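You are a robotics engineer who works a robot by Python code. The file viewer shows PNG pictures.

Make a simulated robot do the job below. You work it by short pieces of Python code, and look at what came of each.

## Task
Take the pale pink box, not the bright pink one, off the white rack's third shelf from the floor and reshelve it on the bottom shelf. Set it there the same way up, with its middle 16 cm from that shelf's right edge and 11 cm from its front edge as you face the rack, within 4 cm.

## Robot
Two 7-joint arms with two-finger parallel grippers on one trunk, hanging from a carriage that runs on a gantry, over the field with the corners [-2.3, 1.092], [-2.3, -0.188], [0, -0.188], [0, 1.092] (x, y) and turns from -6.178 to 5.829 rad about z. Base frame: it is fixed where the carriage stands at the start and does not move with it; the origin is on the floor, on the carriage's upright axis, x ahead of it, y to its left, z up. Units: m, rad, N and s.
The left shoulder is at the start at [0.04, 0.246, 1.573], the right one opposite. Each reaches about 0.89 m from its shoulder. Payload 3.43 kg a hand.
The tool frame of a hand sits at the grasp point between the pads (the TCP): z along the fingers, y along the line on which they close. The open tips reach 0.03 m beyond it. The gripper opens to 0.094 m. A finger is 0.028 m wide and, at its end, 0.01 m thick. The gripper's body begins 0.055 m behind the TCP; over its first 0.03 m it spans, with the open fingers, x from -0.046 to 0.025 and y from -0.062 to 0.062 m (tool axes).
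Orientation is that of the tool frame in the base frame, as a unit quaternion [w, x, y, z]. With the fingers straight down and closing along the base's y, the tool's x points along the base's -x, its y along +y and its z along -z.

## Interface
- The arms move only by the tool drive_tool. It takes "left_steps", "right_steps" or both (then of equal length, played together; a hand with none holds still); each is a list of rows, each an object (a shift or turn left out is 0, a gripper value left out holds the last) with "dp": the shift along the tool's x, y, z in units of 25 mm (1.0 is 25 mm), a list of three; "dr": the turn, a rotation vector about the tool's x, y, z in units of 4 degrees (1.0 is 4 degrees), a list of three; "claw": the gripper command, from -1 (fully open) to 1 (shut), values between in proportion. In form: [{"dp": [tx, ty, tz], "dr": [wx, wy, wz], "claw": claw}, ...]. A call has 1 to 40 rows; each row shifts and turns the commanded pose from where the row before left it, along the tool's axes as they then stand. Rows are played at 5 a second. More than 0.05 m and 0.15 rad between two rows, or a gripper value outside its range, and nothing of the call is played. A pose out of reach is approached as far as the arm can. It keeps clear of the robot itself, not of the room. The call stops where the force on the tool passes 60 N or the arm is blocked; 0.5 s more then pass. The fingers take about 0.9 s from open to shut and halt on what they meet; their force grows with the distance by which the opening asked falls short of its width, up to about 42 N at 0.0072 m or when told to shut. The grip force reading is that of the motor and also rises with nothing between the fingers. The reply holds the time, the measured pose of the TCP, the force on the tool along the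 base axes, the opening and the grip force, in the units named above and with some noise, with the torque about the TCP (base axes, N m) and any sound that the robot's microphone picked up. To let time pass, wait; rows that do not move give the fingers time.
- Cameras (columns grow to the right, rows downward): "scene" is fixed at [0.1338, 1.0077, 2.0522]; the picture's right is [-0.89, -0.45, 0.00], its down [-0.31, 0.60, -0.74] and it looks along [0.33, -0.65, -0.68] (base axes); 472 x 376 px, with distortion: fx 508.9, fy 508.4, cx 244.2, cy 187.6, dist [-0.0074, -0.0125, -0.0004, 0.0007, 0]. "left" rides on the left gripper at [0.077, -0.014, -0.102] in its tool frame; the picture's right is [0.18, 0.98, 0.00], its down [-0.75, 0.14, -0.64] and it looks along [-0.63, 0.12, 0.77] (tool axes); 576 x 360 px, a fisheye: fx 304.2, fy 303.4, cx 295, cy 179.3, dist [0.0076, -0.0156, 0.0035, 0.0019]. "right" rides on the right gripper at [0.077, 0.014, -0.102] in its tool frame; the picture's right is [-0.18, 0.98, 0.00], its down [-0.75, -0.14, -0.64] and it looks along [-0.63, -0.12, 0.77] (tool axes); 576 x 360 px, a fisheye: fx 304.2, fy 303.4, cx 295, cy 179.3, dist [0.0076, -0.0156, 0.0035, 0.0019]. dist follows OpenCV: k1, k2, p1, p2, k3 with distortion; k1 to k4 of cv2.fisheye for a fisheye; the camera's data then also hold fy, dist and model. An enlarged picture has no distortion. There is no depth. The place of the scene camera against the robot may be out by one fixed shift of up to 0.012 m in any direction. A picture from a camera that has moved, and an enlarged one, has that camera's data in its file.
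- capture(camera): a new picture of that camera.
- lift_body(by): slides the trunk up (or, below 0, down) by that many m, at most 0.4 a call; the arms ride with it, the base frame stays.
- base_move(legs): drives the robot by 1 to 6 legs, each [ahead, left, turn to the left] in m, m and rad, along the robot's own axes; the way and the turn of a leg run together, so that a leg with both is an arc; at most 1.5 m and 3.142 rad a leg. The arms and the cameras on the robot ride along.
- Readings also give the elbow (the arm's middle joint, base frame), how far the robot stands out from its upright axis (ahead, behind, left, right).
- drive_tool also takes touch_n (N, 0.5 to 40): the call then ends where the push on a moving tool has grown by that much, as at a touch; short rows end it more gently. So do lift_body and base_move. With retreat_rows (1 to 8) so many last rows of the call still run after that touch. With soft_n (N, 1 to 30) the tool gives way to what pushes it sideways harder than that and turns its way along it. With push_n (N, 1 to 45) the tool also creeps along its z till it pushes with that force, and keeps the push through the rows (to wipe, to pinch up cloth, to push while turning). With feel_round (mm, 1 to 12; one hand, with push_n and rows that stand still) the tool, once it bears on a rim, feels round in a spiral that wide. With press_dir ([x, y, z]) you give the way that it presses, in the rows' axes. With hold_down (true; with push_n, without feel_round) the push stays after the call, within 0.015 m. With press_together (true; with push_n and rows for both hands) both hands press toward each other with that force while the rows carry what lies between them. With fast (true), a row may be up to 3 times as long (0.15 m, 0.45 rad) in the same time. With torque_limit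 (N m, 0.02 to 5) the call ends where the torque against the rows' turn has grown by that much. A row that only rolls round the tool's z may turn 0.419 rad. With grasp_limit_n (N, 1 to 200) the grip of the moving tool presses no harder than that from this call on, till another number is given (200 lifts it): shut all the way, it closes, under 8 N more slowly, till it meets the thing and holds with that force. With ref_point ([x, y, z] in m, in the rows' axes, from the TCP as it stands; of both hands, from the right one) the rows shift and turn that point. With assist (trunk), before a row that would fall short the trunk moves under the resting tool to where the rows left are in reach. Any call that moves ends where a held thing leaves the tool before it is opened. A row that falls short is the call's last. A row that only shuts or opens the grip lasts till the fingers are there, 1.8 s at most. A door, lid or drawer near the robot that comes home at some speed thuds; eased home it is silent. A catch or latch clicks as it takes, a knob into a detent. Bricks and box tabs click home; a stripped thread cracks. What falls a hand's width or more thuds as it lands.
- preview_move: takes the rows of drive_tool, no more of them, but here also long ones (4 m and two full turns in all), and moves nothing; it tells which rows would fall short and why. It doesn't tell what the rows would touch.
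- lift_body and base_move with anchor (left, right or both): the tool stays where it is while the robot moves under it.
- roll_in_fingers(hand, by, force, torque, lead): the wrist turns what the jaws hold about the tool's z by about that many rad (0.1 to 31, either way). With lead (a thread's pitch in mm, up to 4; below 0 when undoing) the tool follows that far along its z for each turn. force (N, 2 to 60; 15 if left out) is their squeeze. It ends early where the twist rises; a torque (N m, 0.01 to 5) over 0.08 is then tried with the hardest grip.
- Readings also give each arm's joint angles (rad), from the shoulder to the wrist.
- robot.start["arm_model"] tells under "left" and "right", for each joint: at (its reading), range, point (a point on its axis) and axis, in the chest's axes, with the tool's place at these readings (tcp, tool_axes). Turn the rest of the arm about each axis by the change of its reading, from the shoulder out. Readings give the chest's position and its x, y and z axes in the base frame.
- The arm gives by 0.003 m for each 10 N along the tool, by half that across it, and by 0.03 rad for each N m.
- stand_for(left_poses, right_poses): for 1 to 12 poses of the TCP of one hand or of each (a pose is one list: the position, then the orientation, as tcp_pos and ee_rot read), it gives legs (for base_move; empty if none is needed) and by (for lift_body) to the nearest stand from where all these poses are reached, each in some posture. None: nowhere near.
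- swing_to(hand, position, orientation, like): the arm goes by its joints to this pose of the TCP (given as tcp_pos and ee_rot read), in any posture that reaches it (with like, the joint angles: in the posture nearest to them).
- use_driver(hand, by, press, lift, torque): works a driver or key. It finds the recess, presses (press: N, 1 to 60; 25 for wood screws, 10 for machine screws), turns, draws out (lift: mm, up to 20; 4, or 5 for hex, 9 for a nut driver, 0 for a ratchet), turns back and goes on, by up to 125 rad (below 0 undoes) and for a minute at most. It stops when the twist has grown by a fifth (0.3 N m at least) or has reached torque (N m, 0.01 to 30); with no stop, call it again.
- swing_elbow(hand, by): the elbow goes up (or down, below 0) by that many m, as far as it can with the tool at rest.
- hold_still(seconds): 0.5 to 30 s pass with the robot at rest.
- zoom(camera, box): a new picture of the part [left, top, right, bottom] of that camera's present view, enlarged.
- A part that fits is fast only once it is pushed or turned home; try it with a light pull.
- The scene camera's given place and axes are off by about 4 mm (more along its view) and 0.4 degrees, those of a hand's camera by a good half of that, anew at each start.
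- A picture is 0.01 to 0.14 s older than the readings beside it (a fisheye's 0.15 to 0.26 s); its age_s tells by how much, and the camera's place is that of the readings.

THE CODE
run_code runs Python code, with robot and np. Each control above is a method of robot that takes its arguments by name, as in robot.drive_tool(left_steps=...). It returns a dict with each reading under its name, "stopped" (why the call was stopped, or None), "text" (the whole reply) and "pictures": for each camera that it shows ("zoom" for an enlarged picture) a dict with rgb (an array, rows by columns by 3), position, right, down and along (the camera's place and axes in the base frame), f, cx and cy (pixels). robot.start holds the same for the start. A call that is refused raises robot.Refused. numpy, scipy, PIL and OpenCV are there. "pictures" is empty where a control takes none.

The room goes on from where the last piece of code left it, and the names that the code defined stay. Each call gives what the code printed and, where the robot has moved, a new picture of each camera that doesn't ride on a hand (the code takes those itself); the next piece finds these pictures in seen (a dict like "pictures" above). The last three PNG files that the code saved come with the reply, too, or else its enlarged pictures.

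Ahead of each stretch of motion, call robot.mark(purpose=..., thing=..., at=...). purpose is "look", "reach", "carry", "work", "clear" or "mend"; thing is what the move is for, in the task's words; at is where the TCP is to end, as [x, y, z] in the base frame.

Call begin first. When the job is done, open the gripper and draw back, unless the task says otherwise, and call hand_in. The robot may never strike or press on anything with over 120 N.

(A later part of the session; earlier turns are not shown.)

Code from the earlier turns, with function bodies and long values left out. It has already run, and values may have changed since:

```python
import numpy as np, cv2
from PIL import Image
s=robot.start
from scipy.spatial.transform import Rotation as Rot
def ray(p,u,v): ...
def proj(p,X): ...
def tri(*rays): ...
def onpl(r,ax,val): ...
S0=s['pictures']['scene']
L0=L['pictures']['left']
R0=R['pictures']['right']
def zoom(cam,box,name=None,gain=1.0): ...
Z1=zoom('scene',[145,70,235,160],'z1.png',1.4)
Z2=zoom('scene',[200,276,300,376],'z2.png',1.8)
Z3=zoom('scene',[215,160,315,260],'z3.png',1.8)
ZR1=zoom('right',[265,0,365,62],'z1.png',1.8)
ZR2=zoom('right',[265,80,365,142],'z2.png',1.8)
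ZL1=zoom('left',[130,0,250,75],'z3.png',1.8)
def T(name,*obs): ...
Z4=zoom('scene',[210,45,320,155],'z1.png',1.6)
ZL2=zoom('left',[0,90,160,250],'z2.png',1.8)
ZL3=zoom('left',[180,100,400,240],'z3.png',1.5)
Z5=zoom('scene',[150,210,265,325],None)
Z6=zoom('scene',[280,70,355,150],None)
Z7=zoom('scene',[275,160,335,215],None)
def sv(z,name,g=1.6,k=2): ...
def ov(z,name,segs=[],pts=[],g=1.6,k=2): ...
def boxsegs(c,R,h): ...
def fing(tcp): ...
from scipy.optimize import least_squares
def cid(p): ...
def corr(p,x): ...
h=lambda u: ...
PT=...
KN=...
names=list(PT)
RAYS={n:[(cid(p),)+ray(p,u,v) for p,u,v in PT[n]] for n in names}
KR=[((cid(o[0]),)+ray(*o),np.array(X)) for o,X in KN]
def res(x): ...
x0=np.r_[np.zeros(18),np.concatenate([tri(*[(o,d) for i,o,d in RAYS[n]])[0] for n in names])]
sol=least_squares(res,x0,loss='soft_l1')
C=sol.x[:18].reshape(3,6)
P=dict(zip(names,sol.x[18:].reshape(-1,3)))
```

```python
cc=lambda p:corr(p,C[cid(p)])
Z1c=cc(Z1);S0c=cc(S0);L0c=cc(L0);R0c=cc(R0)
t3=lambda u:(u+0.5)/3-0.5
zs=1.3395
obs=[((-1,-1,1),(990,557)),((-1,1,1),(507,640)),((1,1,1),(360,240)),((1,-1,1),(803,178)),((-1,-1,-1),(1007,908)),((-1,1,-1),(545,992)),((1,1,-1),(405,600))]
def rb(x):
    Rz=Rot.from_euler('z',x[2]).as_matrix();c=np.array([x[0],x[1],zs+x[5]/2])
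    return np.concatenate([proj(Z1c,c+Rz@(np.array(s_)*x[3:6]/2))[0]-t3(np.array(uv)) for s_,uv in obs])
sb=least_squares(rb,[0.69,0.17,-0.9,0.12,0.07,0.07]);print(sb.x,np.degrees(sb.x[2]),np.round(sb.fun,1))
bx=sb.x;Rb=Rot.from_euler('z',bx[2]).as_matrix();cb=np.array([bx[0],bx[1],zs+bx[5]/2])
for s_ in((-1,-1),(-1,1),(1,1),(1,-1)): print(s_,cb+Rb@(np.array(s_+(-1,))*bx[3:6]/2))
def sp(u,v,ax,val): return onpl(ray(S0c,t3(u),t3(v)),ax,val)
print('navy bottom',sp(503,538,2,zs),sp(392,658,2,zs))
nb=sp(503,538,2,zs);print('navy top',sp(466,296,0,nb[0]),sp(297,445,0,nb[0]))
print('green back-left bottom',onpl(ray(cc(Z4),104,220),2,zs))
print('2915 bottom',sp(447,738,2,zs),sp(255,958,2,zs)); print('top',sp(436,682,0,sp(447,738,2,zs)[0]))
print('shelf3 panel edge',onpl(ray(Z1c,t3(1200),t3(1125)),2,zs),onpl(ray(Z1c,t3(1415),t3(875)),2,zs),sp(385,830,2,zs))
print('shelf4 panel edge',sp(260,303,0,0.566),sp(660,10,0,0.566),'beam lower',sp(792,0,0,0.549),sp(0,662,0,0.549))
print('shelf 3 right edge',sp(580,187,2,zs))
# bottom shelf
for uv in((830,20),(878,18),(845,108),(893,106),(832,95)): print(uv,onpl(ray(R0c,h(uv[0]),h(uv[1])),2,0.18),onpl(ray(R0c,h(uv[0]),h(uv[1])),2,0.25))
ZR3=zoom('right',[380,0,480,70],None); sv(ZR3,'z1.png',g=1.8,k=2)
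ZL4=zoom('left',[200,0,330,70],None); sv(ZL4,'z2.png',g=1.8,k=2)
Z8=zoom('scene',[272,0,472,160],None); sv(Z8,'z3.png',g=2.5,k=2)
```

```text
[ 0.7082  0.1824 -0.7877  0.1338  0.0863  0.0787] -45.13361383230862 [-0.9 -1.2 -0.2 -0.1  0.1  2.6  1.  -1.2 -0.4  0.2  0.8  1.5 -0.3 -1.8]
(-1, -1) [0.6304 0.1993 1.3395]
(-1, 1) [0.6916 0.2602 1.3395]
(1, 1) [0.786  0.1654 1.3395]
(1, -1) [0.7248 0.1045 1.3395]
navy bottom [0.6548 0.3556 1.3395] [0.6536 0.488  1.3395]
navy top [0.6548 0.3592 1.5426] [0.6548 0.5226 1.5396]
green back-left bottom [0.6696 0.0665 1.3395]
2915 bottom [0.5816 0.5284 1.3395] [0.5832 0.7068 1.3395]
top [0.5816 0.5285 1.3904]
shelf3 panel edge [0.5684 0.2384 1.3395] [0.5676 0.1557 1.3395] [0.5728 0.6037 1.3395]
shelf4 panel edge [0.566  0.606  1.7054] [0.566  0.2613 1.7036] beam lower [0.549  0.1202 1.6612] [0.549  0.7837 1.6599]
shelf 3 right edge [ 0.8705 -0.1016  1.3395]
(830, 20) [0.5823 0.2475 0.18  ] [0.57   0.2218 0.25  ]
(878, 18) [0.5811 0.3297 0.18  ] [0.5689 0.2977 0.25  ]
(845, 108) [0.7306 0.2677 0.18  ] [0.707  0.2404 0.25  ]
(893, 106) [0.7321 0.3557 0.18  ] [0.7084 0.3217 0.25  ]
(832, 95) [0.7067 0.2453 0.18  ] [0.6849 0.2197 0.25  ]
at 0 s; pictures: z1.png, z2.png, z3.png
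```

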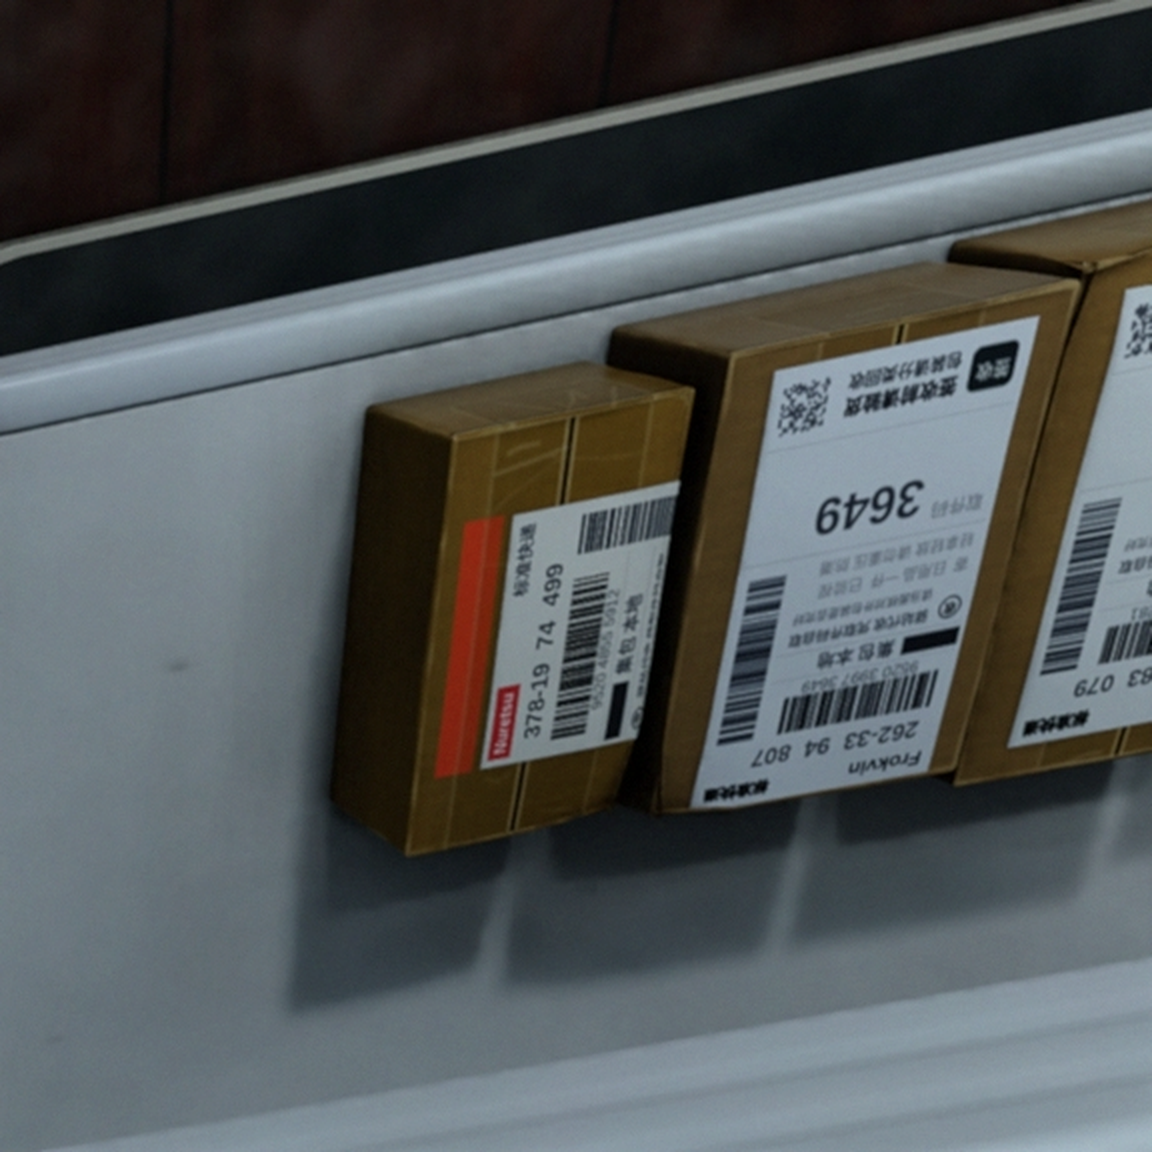

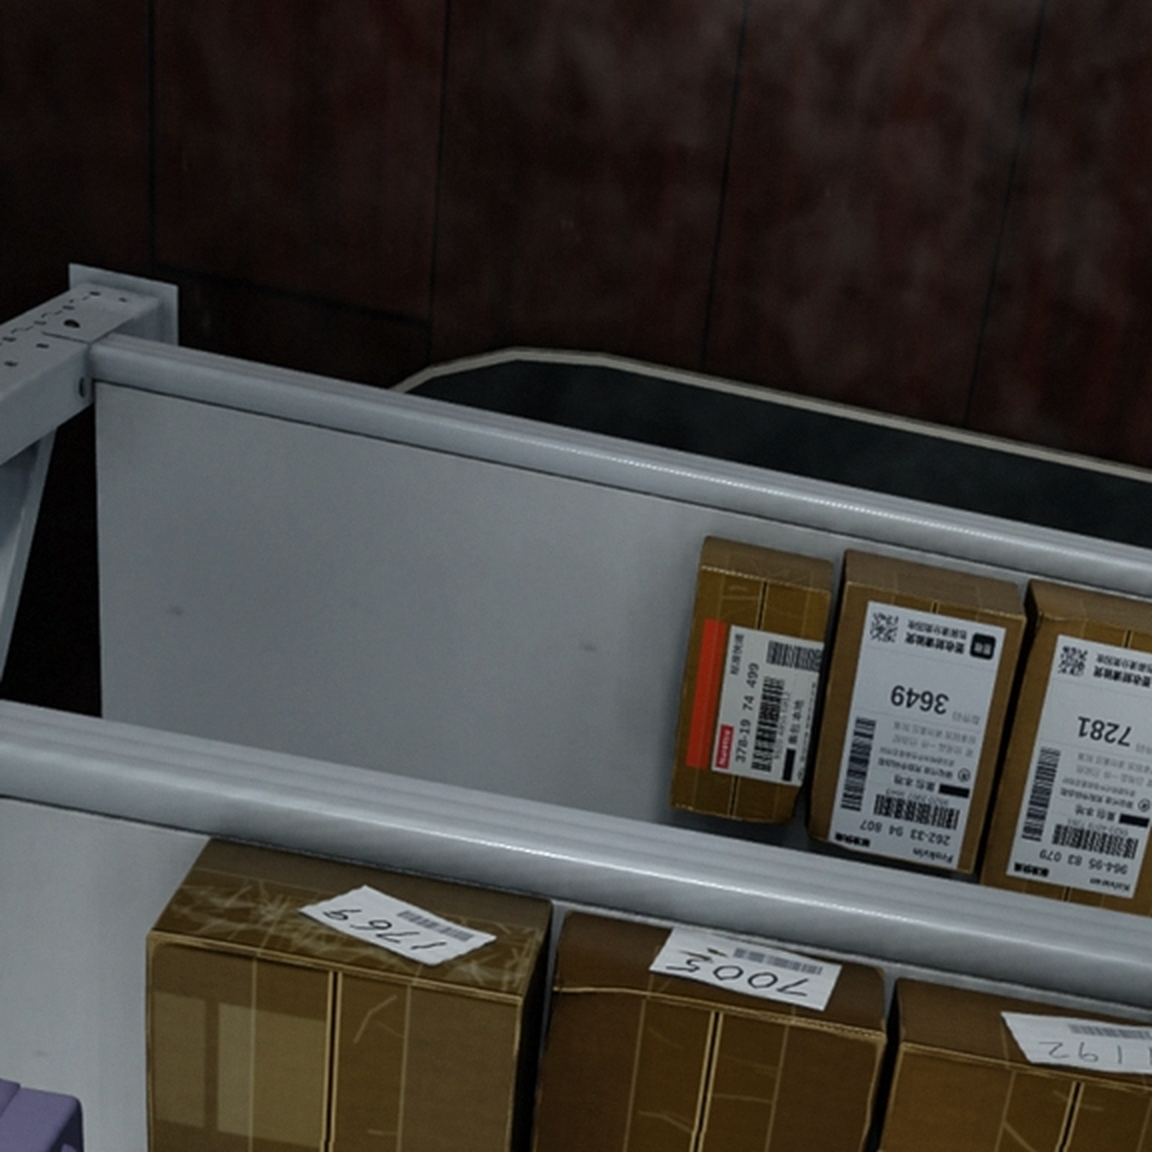

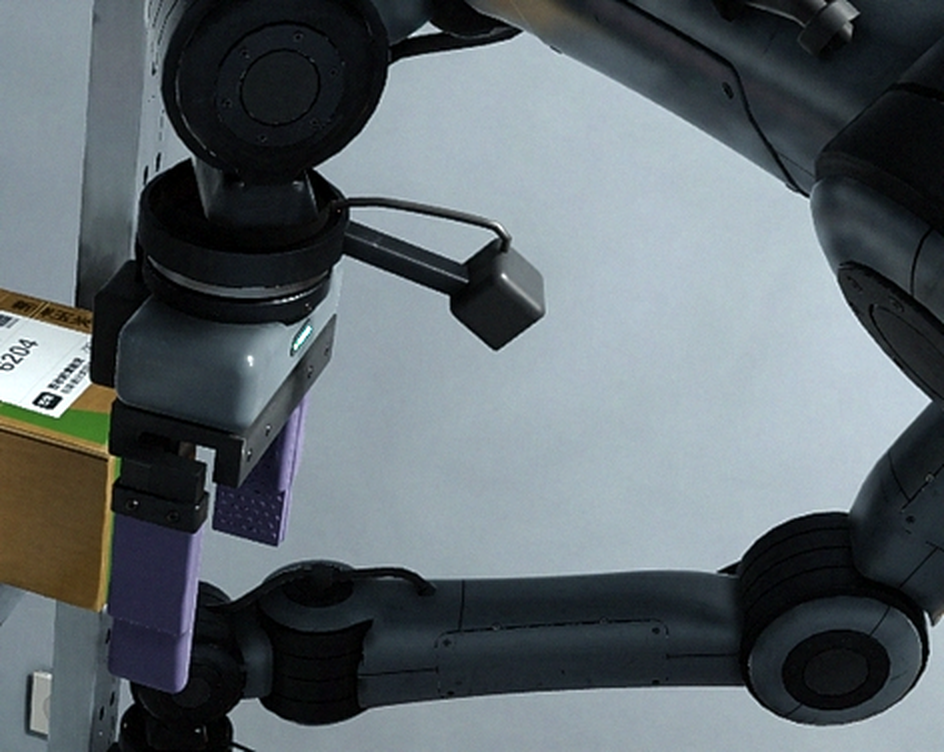

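```python
AM=s['arm_model']
def fk(hand,q,chest):
    m=AM[hand];Rm=np.eye(3);t=np.zeros(3);pts=[]
    for i in range(7):
        p=np.array(m['point'][i]);a=np.array(m['axis'][i]);a=a/np.linalg.norm(a)
        pts.append(Rm@p+t+chest)
        Ri=Rot.from_rotvec(a*(q[i]-m['at'][i])).as_matrix()
        t=t+Rm@(p-Ri@p);Rm=Rm@Ri
    return Rm@np.array(m['tcp'])+t+chest,Rm@np.array(m['tool_axes']).T,np.array(pts)
def ik(hand,p,Rt,q0,chest):
    rg=np.array(AM[hand]['range'])
    def f(q):
        a,b,_=fk(hand,q,chest);return np.r_[(a-p)*100,Rot.from_matrix(b@Rt.T).as_rotvec()*30,(q-q0)*0.1]
    r=least_squares(f,np.clip(q0,rg[:,0]+1e-3,rg[:,1]-1e-3),bounds=(rg[:,0],rg[:,1]));return r.x,np.linalg.norm(r.fun[:6])
def ori(yaw,pitch):
    y,p=np.radians([yaw,pitch]);z=np.array([np.cos(y)*np.cos(p),np.sin(y)*np.cos(p),-np.sin(p)]);yy=np.array([-np.sin(y),np.cos(y),0])
    return np.stack([np.cross(yy,z),yy,z],1)
def quat(Rm): q=Rot.from_matrix(Rm).as_quat();return [q[3],q[0],q[1],q[2]]
def pose(r,hand): q=r[hand+'_ee_rot'];return np.array(r[hand+'_tcp_pos']),Rot.from_quat([q[1],q[2],q[3],q[0]]).as_matrix()
def rows(poses,claw=None):
    out=[]
    for (p0,Ra),(p1,Rc) in zip(poses[:-1],poses[1:]):
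        d={'dp':(Ra.T@(p1-p0)/0.025).tolist(),'dr':(np.degrees(Rot.from_matrix(Ra.T@Rc).as_rotvec())/4).tolist()}
        if claw is not None:d['claw']=claw
        out.append(d)
    return out
def slerp(Ra,Rc,t): return Ra@Rot.from_rotvec(Rot.from_matrix(Ra.T@Rc).as_rotvec()*t).as_matrix()
def bez(cp,t):
    cp=[np.array(c,float) for c in cp]
    while len(cp)>1: cp=[a+(b-a)*t for a,b in zip(cp[:-1],cp[1:])]
    return cp[0]
ease=lambda t:0.5-0.5*np.cos(np.pi*np.clip(t,0,1))
def path(cp,Ra,Rc,n,rt=lambda t:t):
    return [(bez(cp,t),slerp(Ra,Rc,rt(t))) for t in 0.35*np.linspace(0,1,n+1)+0.65*ease(np.linspace(0,1,n+1))]
yawb=np.degrees(bx[2]);Rg=ori(yawb,45)
pg=np.array([bx[0],bx[1],zs+0.049])-0.032*Rb[:,0]
pre=pg-0.095*Rg[:,2]
pL,RL=pose(s,'left');print(pg,pre)
P1=path([pL,(pL+pre)/2+[0,0.01,0.02],pre-0.04*Rg[:,2],pre],RL,Rg,14)
ch=np.array(s['chest position']);q=np.array(s['left_joint angles'])
for p,Rm in P1[::2]+[(pg,Rg)]:
    q,e=ik('left',p,Rm,q,ch);pts=fk('left',q,ch)[2];print(p,np.round(q,2),round(e,3),'elb',pts[3],'wr',pts[5])
print(robot.preview_move(left_steps=rows(P1+[(pg,Rg)]))['text'])
for yw in(0,-15):
    Rp=ori(yw,45);pp=np.array([0.658,0.063,0.1805+0.049])-0.032*np.array([np.cos(np.radians(yw)),np.sin(np.radians(yw)),0])
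    print(robot.stand_for(left_poses=[list(pp)+quat(Rp)])['text'])
    print(ik('left',pp,Rp,q,ch-[0,0,0.72]))
```

```text
[0.6856 0.205  1.3885] [0.6383 0.2527 1.4557]
[0.3665 0.2835 1.5525] [-0.22  2.39  0.69  2.15 -1.3   0.83  2.65] 0.0 elb [0.1201 0.4617 1.8228] wr [0.3665 0.2835 1.7425]
[0.3996 0.2822 1.5453] [-0.27  2.4   0.68  2.09 -1.24  0.75  2.59] 0.0 elb [0.134  0.4611 1.8183] wr [0.3881 0.2874 1.7349]
[0.4533 0.2797 1.5321] [-0.37  2.4   0.66  2.   -1.12  0.64  2.49] 0.0 elb [0.1566 0.4611 1.8085] wr [0.4233 0.2953 1.719 ]
[0.516 0.276 1.514] [-0.48  2.39  0.65  1.89 -0.95  0.53  2.34] 0.0 elb [0.183  0.463  1.7916] wr [0.4644 0.3073 1.6942]
[0.5724 0.2707 1.4941] [-0.61  2.38  0.65  1.79 -0.76  0.44  2.17] 0.0 elb [0.207  0.4674 1.769 ] wr [0.5015 0.3215 1.6629]
[0.6115 0.264  1.476 ] [-0.72  2.35  0.65  1.71 -0.58  0.39  2.02] 0.0 elb [0.224  0.4735 1.7455] wr [0.527  0.3343 1.631 ]
[0.6314 0.2573 1.4629] [-0.8   2.33  0.66  1.68 -0.44  0.37  1.9 ] 0.0 elb [0.2329 0.4797 1.7264] wr [0.5396 0.3433 1.6052]
[0.6383 0.2527 1.4557] [-0.84  2.31  0.66  1.67 -0.35  0.36  1.83] 0.0 elb [0.2361 0.4841 1.7153] wr [0.5435 0.3479 1.59  ]
[0.6856 0.205  1.3885] [-1.08  2.48  0.73  1.49 -0.24  0.3   1.86] 0.0 elb [0.2979 0.4381 1.6823] wr [0.5909 0.3003 1.5229]
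every row is in reach
legs: [[0.0, 0.0, -1.047]]
by: -0.7
(array([-1.1519,  2.5656,  0.3908,  1.9759, -0.1004, -0.4619,  2.5559]), np.float64(32.5272823491309))
legs: [[0.0, 0.0, -1.047]]
by: -0.7
(array([-1.1519,  2.5656,  0.3579,  1.9532, -0.0048, -0.3786,  2.3146]), np.float64(31.25130523275979))
at 0 s; pictures: scene
```

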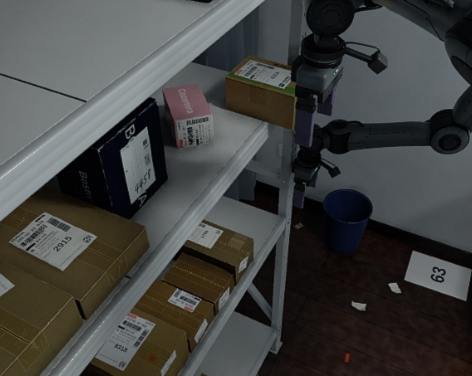

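```python
rng=np.random.default_rng(0);rg=np.array(AM['left']['range'])
def allik(p,Rt,chest,n=25,hand='left'):
    out=[]
    for i in range(n):
        q,e=ik(hand,p,Rt,rng.uniform(rg[:,0],rg[:,1]),chest);out.append((e,q))
    out.sort(key=lambda a:a[0]);return out
for pitch in (35,45):
  for yw,dy in((0,0),(-15,0),(-30,0),(0,-0.17)):
    Rp=ori(yw,pitch);pp=np.array([0.658,0.063,0.1805+0.049])-0.032*np.array([np.cos(np.radians(yw)),np.sin(np.radians(yw)),0])
    c_=ch+[0,dy,-0.72]
    o=allik(pp,Rp,c_,12)
    print('pitch',pitch,'yaw',yw,'dy',dy,'wrist dist',np.linalg.norm(pp-0.19*Rp[:,2]-c_-[0.04,0.2462,0]), robot.stand_for(left_poses=[list(pp)+quat(Rp)])['text'].replace('\n',' '))
    for e,q in o[:5]: print('   ',round(e,3),np.round(q,2),fk('left',q,c_)[2][3])
print('grasp')
for e,q in allik(pg,Rg,ch,30):
    if e<0.1: print('   ',round(e,3),np.round(q,2),fk('left',q,ch)[2][3])
```

```text
pitch 35 yaw 0 dy 0 wrist dist 0.6950100906183375 legs: [[0.0, 0.0, -1.047]] by: -0.7
    0.002 [ 0.48 -0.4   0.51  0.47  0.08  0.14 -0.62] [0.211  0.1278 0.5831]
    0.003 [ 0.59 -0.12 -1.23  0.34  0.4  -0.3   1.08] [0.2347 0.1773 0.5821]
    0.004 [ 0.81 -0.4   2.53  0.32 -0.42 -0.2  -2.45] [0.253  0.1301 0.614 ]
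    0.007 [ 0.65 -0.07 -1.54  0.39  0.34 -0.43  1.39] [0.2443 0.1922 0.5858]
    0.011 [ 0.54 -0.19 -0.75  0.33  0.42 -0.12  0.61] [0.2275 0.1619 0.5813]
pitch 35 yaw -15 dy 0 wrist dist 0.6878759664930164 legs: [[0.0, 0.0, -1.047]] by: -0.7
    0.001 [ 0.85  0.06 -2.18  0.56  0.25 -0.38  1.9 ] [0.2826 0.2397 0.6142]
    0.004 [ 0.4  -0.27  0.27  0.59 -0.11 -0.07 -0.52] [0.1962 0.1619 0.5621]
    1.05 [ 0.67 -0.21  1.47  0.03 -0.28 -0.02 -1.68] [0.2516 0.2053 0.5892]
    1.051 [ 0.67 -0.21  1.5   0.03 -0.28 -0.02 -1.71] [0.251  0.205  0.5888]
    1.051 [ 0.67 -0.21  1.43  0.03 -0.28 -0.01 -1.64] [0.2524 0.2056 0.5898]
pitch 35 yaw -30 dy 0 wrist dist 0.6926744256088211 legs: [[0.0, 0.0, -1.047]] by: -0.7
    0.001 [ 0.49 -0.06 -0.15  0.46 -0.3  -0.03 -0.19] [0.2271 0.2204 0.5695]
    0.001 [ 0.51 -0.01 -0.41  0.49 -0.24  0.02  0.07] [0.2288 0.2317 0.5698]
    0.003 [ 0.82  0.09 -2.11  0.46  0.32 -0.04  1.7 ] [0.2762 0.2501 0.6078]
    0.005 [ 0.52  0.03 -0.6   0.5  -0.18  0.05  0.24] [0.2312 0.2394 0.5711]
    0.006 [ 0.77  0.12 -1.86  0.48  0.26  0.01  1.46] [0.2697 0.2556 0.6018]
pitch 35 yaw 0 dy -0.17 wrist dist 0.6706109349401557 legs: [[0.0, 0.0, -1.047]] by: -0.7
    0.001 [ 0.69  0.37 -1.63  0.75  0.32 -0.38  1.51] [0.2451 0.1694 0.5976]
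    0.001 [ 0.51  0.33 -1.16  0.76  0.29 -0.27  1.08] [0.2124 0.1581 0.5708]
    0.002 [ 0.8   0.36 -1.93  0.76  0.31 -0.45  1.78] [0.2661 0.1677 0.6155]
    0.002 [ 0.36  0.19 -0.6   0.78  0.19 -0.17  0.57] [0.1812 0.1242 0.5466]
    0.002 [ 0.81  0.36 -1.96  0.76  0.31 -0.46  1.81] [0.2688 0.1669 0.6178]
pitch 45 yaw 0 dy 0 wrist dist 0.6902273556386376 legs: [[0.0, 0.0, -1.047]] by: -0.7
    0.001 [ 0.85 -0.   -1.91  0.56 -0.07 -0.53  1.95] [0.2879 0.2161 0.6216]
    0.002 [ 0.96 -0.09 -2.34  0.53 -0.21 -0.47  2.46] [0.3025 0.1927 0.6429]
    0.002 [ 0.56 -0.06 -0.97  0.53  0.24 -0.44  0.85] [0.2347 0.1994 0.5774]
    0.002 [ 0.8   0.01 -1.76  0.56 -0.02 -0.54  1.77] [0.2799 0.2202 0.6127]
    0.002 [ 0.5  -0.4   0.36  0.53  0.25 -0.1  -0.5 ] [0.2157 0.1238 0.588 ]
pitch 45 yaw -15 dy 0 wrist dist 0.6838621455196947 legs: [[0.0, 0.0, -1.047]] by: -0.7
    0.001 [ 0.57  0.07 -1.    0.64  0.03 -0.32  0.79] [0.237  0.2442 0.5751]
    0.001 [ 0.42 -0.14 -0.23  0.64  0.03 -0.3  -0.03] [0.2041 0.1911 0.5595]
    0.001 [ 0.59  0.08 -1.06  0.64  0.03 -0.32  0.85] [0.2406 0.2468 0.5777]
    0.001 [ 0.41 -0.2  -0.06  0.64  0.03 -0.3  -0.21] [0.2013 0.1763 0.5611]
    0.001 [ 0.43 -0.11 -0.31  0.64  0.03 -0.3   0.06] [0.2061 0.1978 0.5594]
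pitch 45 yaw -30 dy 0 wrist dist 0.6881426911094374 legs: [[0.0, 0.0, -1.047]] by: -0.7
    0.001 [ 0.48 -0.18  0.2   0.56 -0.24 -0.37 -0.54] [0.2209 0.1906 0.5697]
    0.002 [ 0.8   0.16 -1.64  0.59 -0.04 -0.06  1.28] [0.2809 0.2681 0.6134]
    0.002 [ 0.6  -0.4   1.01  0.59 -0.08 -0.5  -1.4 ] [0.2359 0.138  0.5962]
    0.002 [ 0.48 -0.22  0.31  0.56 -0.23 -0.39 -0.65] [0.2206 0.1825 0.5712]
    0.002 [ 0.51 -0.03 -0.33  0.56 -0.26 -0.25  0.01] [0.2299 0.2267 0.5708]
pitch 45 yaw 0 dy -0.17 wrist dist 0.6656529144170453 legs: [[0.0, 0.0, -1.047]] by: -0.7
    0.001 [ 0.32  0.01 -0.08  0.83  0.03 -0.37  0.07] [0.1751 0.0775 0.5401]
    0.001 [ 0.63  0.39 -1.29  0.83  0.05 -0.41  1.29] [0.2366 0.1782 0.5943]
    0.001 [ 0.81  0.41 -1.73  0.83  0.04 -0.43  1.7 ] [0.2701 0.1814 0.6252]
    0.001 [ 0.38  0.21 -0.56  0.83  0.05 -0.38  0.57] [0.1891 0.1312 0.5516]
    0.002 [ 0.47 -0.35  0.87  0.83 -0.02 -0.36 -0.91] [ 0.2055 -0.0192  0.5708]
grasp
    0.001 [ 1.45  0.79 -1.35  1.4  -0.92  0.06  1.36] [0.2979 0.466  1.5478]
    0.001 [-1.15  2.43  0.86  1.48 -0.35  0.29  1.78] [0.2965 0.449  1.6644]
    0.001 [ 1.93 -0.34  2.17  1.29  1.32 -0.32  3.  ] [0.3533 0.1584 1.6705]
    0.001 [-1.15  2.43  0.86  1.48 -0.35  0.29  1.78] [0.2965 0.449  1.6644]
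    0.001 [ 1.93  0.74 -2.16  1.47 -0.43  0.27  1.72] [0.2958 0.4559 1.6497]
    0.001 [ 1.92 -0.34  2.16  1.29  1.32 -0.33  3.  ] [0.3534 0.1577 1.6694]
    0.001 [-1.15  2.43  0.86  1.48 -0.35  0.29  1.78] [0.2965 0.449  1.6644]
    0.001 [ 0.86 -0.32  0.43  1.46  0.57 -1.77 -1.52] [0.3043 0.1516 1.3804]
    0.001 [ 1.92 -0.34  2.16  1.29  1.32 -0.33  3.  ] [0.3534 0.1577 1.6694]
    0.001 [ 2.12  0.6  -2.57  1.49 -0.1   0.32  1.96] [0.3002 0.4225 1.7013]
    0.001 [ 1.12  0.64 -0.7   1.31 -1.25 -0.24  1.11] [0.3059 0.431  1.4694]
    0.002 [ 1.92 -0.34  2.16  1.29  1.32 -0.33  3.  ] [0.3534 0.1577 1.6694]
    0.002 [ 1.01  0.5  -0.4   1.26 -1.4  -0.45  1.  ] [0.3122 0.3974 1.4363]
    0.002 [ 2.1  -0.16  2.57  1.36  1.07 -0.05  2.81] [0.3436 0.2076 1.72  ]
    0.002 [ 0.88 -0.4   0.67  1.49 -0.18 -1.76 -0.98] [0.3012 0.1314 1.3874]
    0.002 [ 0.86 -0.37  0.55  1.49  0.17 -1.76 -1.23] [0.2999 0.1384 1.3814]
    0.002 [ 0.98  0.43 -0.27  1.23 -1.47 -0.55  0.95] [0.3154 0.3801 1.425 ]
    0.003 [ 1.92 -0.34  2.16  1.29  1.32 -0.33  3.  ] [0.3534 0.1577 1.6694]
    0.003 [ 1.92 -0.34  2.16  1.29  1.32 -0.33  3.  ] [0.3534 0.1577 1.6694]
    0.02 [ 1.04 -0.4   1.01  1.35 -1.11 -1.82 -0.3 ] [0.3256 0.138  1.4229]
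at 0 s; pictures: scene
```

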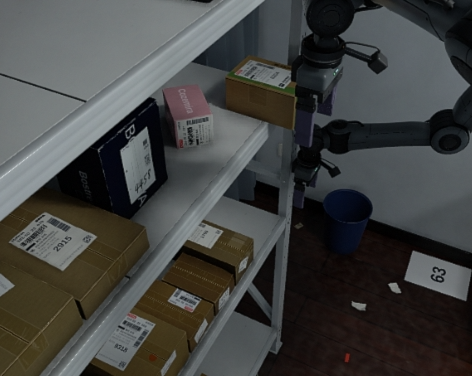

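```python
def Rz(a): return Rot.from_euler('z',a).as_matrix()
Rp=ori(0,45);pp=np.array([0.658-0.032,0.063,0.2295])
for a in(0,-0.15,-0.25,-0.35,-0.5):
    print(a,robot.stand_for(left_poses=[list(Rz(-a)@pp)+quat(Rz(-a)@Rp)])['text'].replace('\n',' '))
print('bin',sp(1030,735,2,0),'rim',sp(1045,618,2,0.28),'wall',sp(1250,730,2,0),sp(800,600,2,0))
P1s=[P1[0],P1[4],P1[7],P1[10],P1[14],(pg,Rg),(pg+[0,0,0.03],Rg)]
for ret,yw in(([0.40,0.28,1.42],-20),([0.38,0.30,1.42],0),([0.33,0.3,1.42],0),([0.33,0.36,1.42],0),([0.36,0.22,1.42],0),([0.36,0.3,1.42],20)):
    a=-0.35
    ret=np.array(ret);Rr=ori(yw,45)
    Pz=P1s+[((pg+ret)/2+[0,0,0.02],slerp(Rg,Rr,.5)),(ret,Rr),(ret-[0,0,0.1],Rr),(ret-[0,0,0.2],Rr),(ret-[0,0,0.3],Rr),(ret-[0,0,0.4],Rr),(Rz(-a)@pp+[0,0,0.75],Rz(-a)@Rp),(Rz(-a)@pp+[0,0,0.70],Rz(-a)@Rp)]
    print(ret,yw,robot.preview_move(left_steps=rows(Pz))['text'])
```

```text
0 legs: [[0.0, 0.0, -1.047]] by: -0.7
-0.15 legs: [[0.0, 0.0, -1.047]] by: -0.7
-0.25 legs: [[0.0, 0.0, -1.047]] by: -0.7
-0.35 legs: [[0.0, 0.0, -0.524]] by: -0.7
-0.5 legs: [[0.0, 0.0, -0.524]] by: -0.7
bin [ 0.4908 -0.8328  0.    ] rim [ 0.5052 -0.839   0.28  ] wall [ 0.1455 -1.0229  0.    ] [ 1.0029 -0.9593  0.    ]
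[0.4  0.28 1.42] -20 left hand would fall short: row 8, 9, 11, 12, 13, 14 (row 8: joint 4 at its end (1 is at the shoulder); short by 0.028 m and 0.035 rad; another posture of the arm reaches the last pose; with assist the robot looks for a place from which the rows are in reach)
[0.38 0.3  1.42] 0 left hand would fall short: row 8, 9, 10, 11, 12, 13, 14 (row 8: joint 4 at its end (1 is at the shoulder); short by 0.063 m and 0.157 rad; another posture of the arm reaches the last pose; with assist the robot looks for a place from which the rows are in reach)
[0.33 0.3  1.42] 0 left hand would fall short: row 8, 9, 10, 11, 12, 13, 14 (row 8: joint 4 at its end (1 is at the shoulder); short by 0.112 m and 0.227 rad; another posture of the arm reaches the last pose; with assist the robot looks for a place from which the rows are in reach)
[0.33 0.36 1.42] 0 left hand would fall short: row 8, 9, 10, 11 (row 8: joint 4, 5 at its end (1 is at the shoulder); short by 0.099 m and 0.209 rad; another posture of the arm reaches the last pose; with assist the robot looks for a place from which the rows are in reach)
[0.36 0.22 1.42] 0 left hand would fall short: row 8, 9, 10, 11, 12, 13, 14 (row 8: joint 4 at its end (1 is at the shoulder); short by 0.086 m and 0.209 rad; another posture of the arm reaches the last pose; with assist the robot looks for a place from which the rows are in reach)
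[0.36 0.3  1.42] 20 left hand would fall short: row 8, 9, 10, 11, 12, 13, 14 (row 8: joint 4 at its end (1 is at the shoulder); short by 0.089 m and 0.297 rad; another posture of the arm reaches the last pose; with assist the robot looks for a place from which the rows are in reach)
at 0 s; pictures: scene
```

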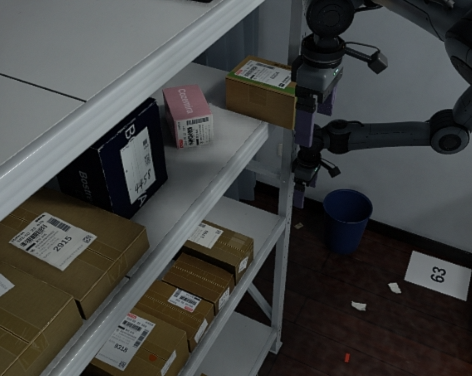

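```python
pR,RR=pose(s,'right');M=np.diag([1,-1,1.])
for a,dy in((0,0),(0,-0.17),(-0.25,0),(-0.35,0),(-0.5,0),(-0.7,0),(-0.9,0)):
    p_=M@(Rz(-a)@(pp-[0,dy,0]))+[0,0,0.72];R_=M@Rz(-a)@Rp@M
    print(a,dy,p_,robot.preview_move(right_steps=rows([(pR,RR),(p_,R_)]))['text'])
    print('    ',robot.stand_for(right_poses=[list(p_)+quat(R_)])['text'].replace('\n',' '))
```

```text
0 0 [ 0.626  -0.063   0.9495] every row is in reach
     legs: [] by: -0.2
0 -0.17 [ 0.626  -0.233   0.9495] every row is in reach
     legs: [] by: -0.2
-0.25 0 [ 0.591  -0.2159  0.9495] every row is in reach
     legs: [] by: -0.2
-0.35 0 [ 0.5664 -0.2738  0.9495] every row is in reach
     legs: [] by: -0.1
-0.5 0 [ 0.5192 -0.3554  0.9495] every row is in reach
     legs: [] by: -0.1
-0.7 0 [ 0.4382 -0.4515  0.9495] every row is in reach
     legs: [] by: -0.1
-0.9 0 [ 0.3398 -0.5295  0.9495] every row is in reach
     legs: [] by: 0.0
at 0 s; pictures: scene
```

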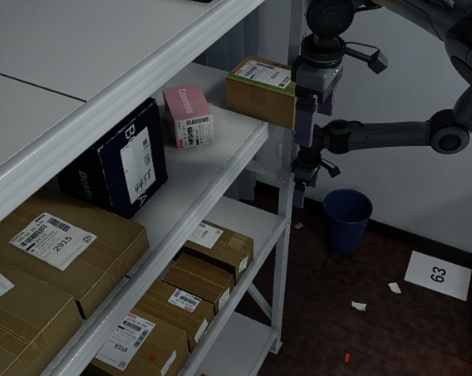

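```python
import itertools,time
def carry(ret,yw,low,ywl,n1=8,n2=10):
    up=pg+[0,0,0.03];ret=np.array(ret);low=np.array(low)
    A=[(up+(ret-up)*t,ori(yawb+(yw-yawb)*t,45)) for t in np.linspace(0,1,n1+1)[1:]]
    B=[(ret+(low-ret)*t,ori(yw+(ywl-yw)*t,45)) for t in np.linspace(0,1,n2+1)[1:]]
    return A+B
t0=time.time()
for x_,y_,yw in itertools.product((0.37,0.40),(0.24,0.30,0.36,0.42),(-45,-25,-5)):
    Rr=ori(yw,45);w=np.array([x_,y_,1.42])-0.19*Rr[:,2]
    d=np.linalg.norm(w-[0.04,0.246,1.572]);dp_=np.linalg.norm(w-[0.04,0.587,1.572])
    if d<0.268: continue
    Pz=P1s+carry([x_,y_,1.42],yw,[0.40,0.22,1.03],0)+[(pp+[0,0,0.77],Rp),(pp+[0,0,0.72],Rp)]
    print(x_,y_,yw,round(d,3),round(dp_,3),robot.preview_move(left_steps=rows(Pz))['text'][:170])
print(time.time()-t0)
```

```text
0.37 0.3 -45 0.279 0.304 every row is in reach
0.37 0.36 -45 0.315 0.27 every row is in reach
0.37 0.36 -25 0.27 0.27 left hand would fall short: row 15, 16, 17 (row 15: joint 4, 5 at its end (1 is at the shoulder); short by 0.032 m and 0.035 rad; another posture of the arm reaches the l
0.37 0.42 -45 0.358 0.246 every row is in reach
0.37 0.42 -25 0.311 0.236 every row is in reach
0.37 0.42 -5 0.271 0.251 left hand would fall short: row 15, 16, 17 (row 15: joint 4, 5 at its end (1 is at the shoulder); short by 0.034 m and 0.017 rad; another posture of the arm reaches the l
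0.4 0.24 -45 0.28 0.366 left hand would fall short: row 20, 21, 22, 23, 24, 25, 26 (row 20: joint 1, 2 at its end (1 is at the shoulder); short by 0.024 m and 0.052 rad; another posture of the a
0.4 0.3 -45 0.305 0.328 every row is in reach
0.4 0.36 -45 0.338 0.297 every row is in reach
0.4 0.36 -25 0.294 0.293 every row is in reach
0.4 0.42 -45 0.378 0.275 every row is in reach
0.4 0.42 -25 0.332 0.263 every row is in reach
0.4 0.42 -5 0.293 0.275 every row is in reach
1.260124921798706
at 0 s; pictures: scene
```

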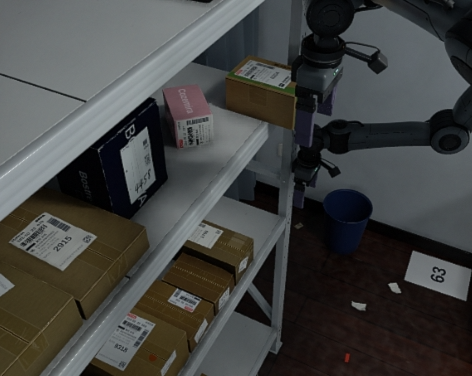

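```python
OBS={'shelf4':([0.548,-0.15,1.66],[1.0,1.4,1.705]),'shelf3':([0.548,-0.15,1.295],[1.0,1.4,1.3395]),'navy':([0.654,0.355,1.34],[0.9,0.53,1.545]),
'green':([0.485,-0.05,1.34],[0.67,0.077,1.437]),'2915':([0.58,0.528,1.34],[0.95,1.3,1.40]),'shelf2':([0.548,-0.15,0.81],[1.0,1.4,0.95]),'post':([0.546,-0.15,0],[0.59,-0.097,2.0]),
'shelf1':([0.548,-0.1,0.135],[1.0,1.4,0.1805]),'low':([0.57,0.245,0.18],[0.75,1.3,0.27])}
def dbox(X,lo,hi): return np.linalg.norm(np.maximum(np.maximum(np.array(lo)-X,X-np.array(hi)),0),axis=1)
def grid(a,b,n=7): return np.array(list(itertools.product(*[np.linspace(a[i],b[i],n) for i in range(3)])))
HP=np.vstack([grid([-.046,-.064,-.13],[.03,.064,-.055],9),grid([-.014,.047,-.055],[.014,.06,.03],5),grid([-.014,-.06,-.055],[.014,-.047,.03],5),grid([.06,-.035,-.135],[.105,.005,-.09],4)])
def clear(poses,q,chest,extra=None):
    best={k:9 for k in OBS};best['pink']=9
    for p,Rm in poses:
        q,e=ik('left',p,Rm,q,chest);pts=fk('left',q,chest)[2]
        H=(HP if extra is None else np.vstack([HP,extra]))@Rm.T+p;A=np.vstack([np.linspace(pts[3],pts[5],12),np.linspace(pts[5],pts[6],3)])
        for k,(lo,hi) in OBS.items(): best[k]=min(best[k],dbox(H,lo,hi).min(),dbox(A,lo,hi).min()-0.052)
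        best['pink']=min(best['pink'],dbox((H-cb)@Rb,-bx[3:6]/2,bx[3:6]/2).min())
    return {k:round(float(v),3) for k,v in best.items()}
pre=pg-0.085*Rb[:,0]+[0,0,0.04]
P1=path([pL,pL+[0.07,0.005,-0.05],pre-0.06*Rb[:,0]+[-0.02,-0.02,0.025],pre],RL,Rg,13,rt=lambda t:1-(1-t)**1.5)
print(pre,clear(P1,np.array(s['left_joint angles']),ch))
print(clear(path([pre,pg],Rg,Rg,8),np.array(s['left_joint angles']),ch))
r1=rows(P1,-1);print(max(np.linalg.norm(r['dp'])*.025 for r in r1),max(np.radians(np.linalg.norm(r['dr'])*4) for r in r1))
print(robot.preview_move(left_steps=r1)['text'])
```

```text
[0.6257 0.2653 1.4285] {'shelf4': 0.039, 'shelf3': 0.058, 'navy': 0.02, 'green': 0.124, '2915': 0.164, 'shelf2': 0.447, 'post': 0.298, 'shelf1': 1.217, 'low': 1.127, 'pink': 0.019}
{'shelf4': 0.043, 'shelf3': 0.018, 'navy': 0.019, 'green': 0.064, '2915': 0.164, 'shelf2': 0.407, 'post': 0.249, 'shelf1': 1.177, 'low': 1.087, 'pink': 0.004}
0.03339884442903761 0.1329842503964147
every row is in reach
at 0 s; pictures: scene
```

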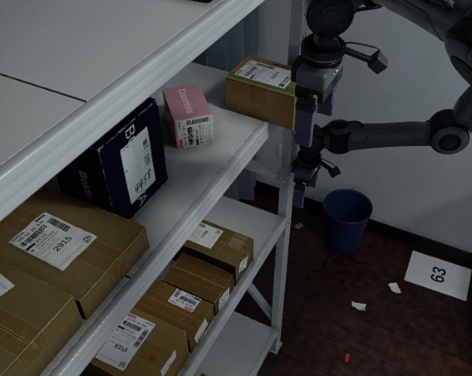

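```python
robot.mark(purpose='reach',thing='pale pink box',at=pg.tolist())
r=robot.drive_tool(left_steps=r1);print(r['text'])
L1=robot.capture(camera='left')['pictures']['left']
def corrL(p,r):
    # carry the fitted mount error along with the tool
    _,Rn=pose(r,'left');D=Rn@RL.T
    return corr(p,np.r_[D@C[1,:3],D@C[1,3:]])
L1c=corrL(L1,r)
ov(L1c,'z1.png',boxsegs(cb,Rb,bx[3:6]/2),g=1.5,k=2)
Z9=zoom('scene',[140,60,260,170],None);sv(Z9,'z2.png',g=2)
```

```text
t: 3.1
left_tcp_pos: [0.6262, 0.2655, 1.4284]
left_ee_rot: [0.351, 0.356, 0.853, -0.149]
left_ft_force: [-0.7, -0.2, 0.0]
left_torque: [0.01, -0.01, -0.05]
left_finger_gap: 0.0938
left_grasp_force: 0.2
left_joint angles: [-0.857, 2.258, 0.632, 1.71, -0.33, 0.33, 1.785]
left_elbow: [0.2312, 0.4954, 1.7037]
right_tcp_pos: [0.4962, -0.1059, 0.9987]
right_ee_rot: [0.0, 0.0, 1.0, 0.001]
right_ft_force: [0.4, -0.3, 0.3]
right_torque: [-0.02, 0.02, 0.0]
right_finger_gap: 0.0939
right_grasp_force: 0.1
right_joint angles: [0.271, -0.058, -0.274, 1.199, -0.202, -1.475, 0.482]
right_elbow: [0.1592, -0.2173, 1.2531]
left joints allow a turn about the tool's z of: [5.061, -1.396]
trunk travel left (down, up): [-0.726, 0.055]
robot x, y, heading: [0.0012, 0.0025, 0.003]
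stands out: [0.688, 0.094, 0.58, 0.307]
chest position: [-0.0005, -0.0002, 1.5722]
chest axes: [[1.0, 0.0, 0.0], [0.0, 1.0, 0.0], [0.0, 0.0, 1.0]]
at 3 s; pictures: scene, z1.png, z2.png
```

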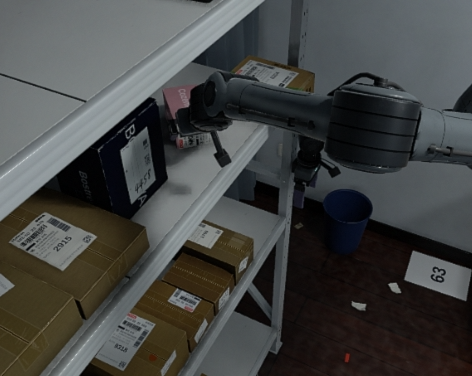

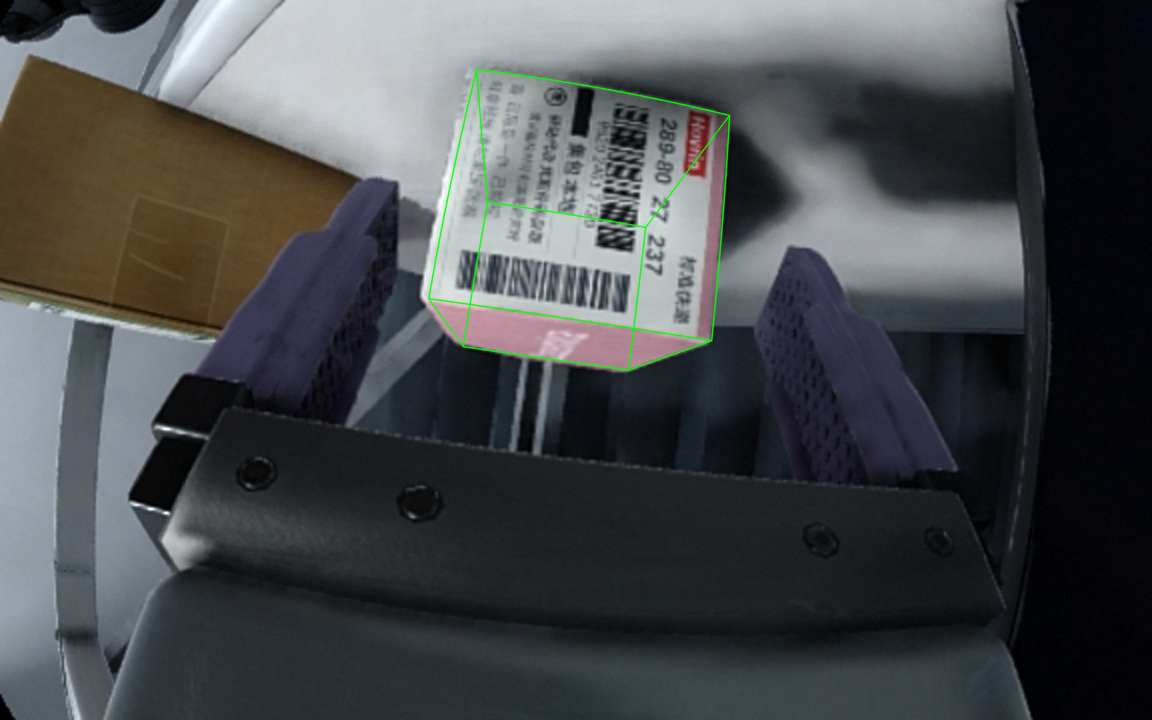

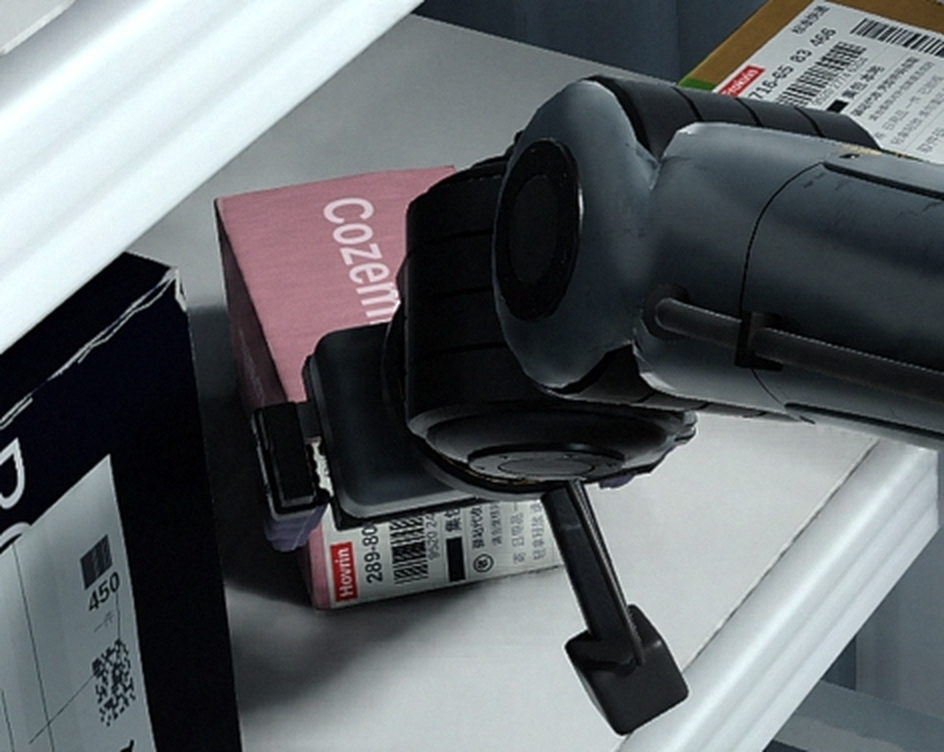

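```python
p1,R1=pose(r,'left')
ZL5=corrL(zoom('left',[170,20,420,200],None),r)
fs=sum([boxsegs(p1+R1@np.array([0,sg*0.052,0]),R1,np.array([.014,.005,.03])) for sg in(-1,1)],[])
ov(ZL5,'z1.png',fs,g=1.3,k=2)
ov(ZL5,'z2.png',boxsegs(cb,Rb,bx[3:6]/2),g=1.3,k=2)
print(Rb.T@(p1-cb),np.degrees(Rot.from_matrix(Rg.T@R1).as_rotvec()))
```

```text
[-0.1168  0.0005  0.0495] [0.3673 0.1647 0.0208]
at 3 s; pictures: z1.png, z2.png
```

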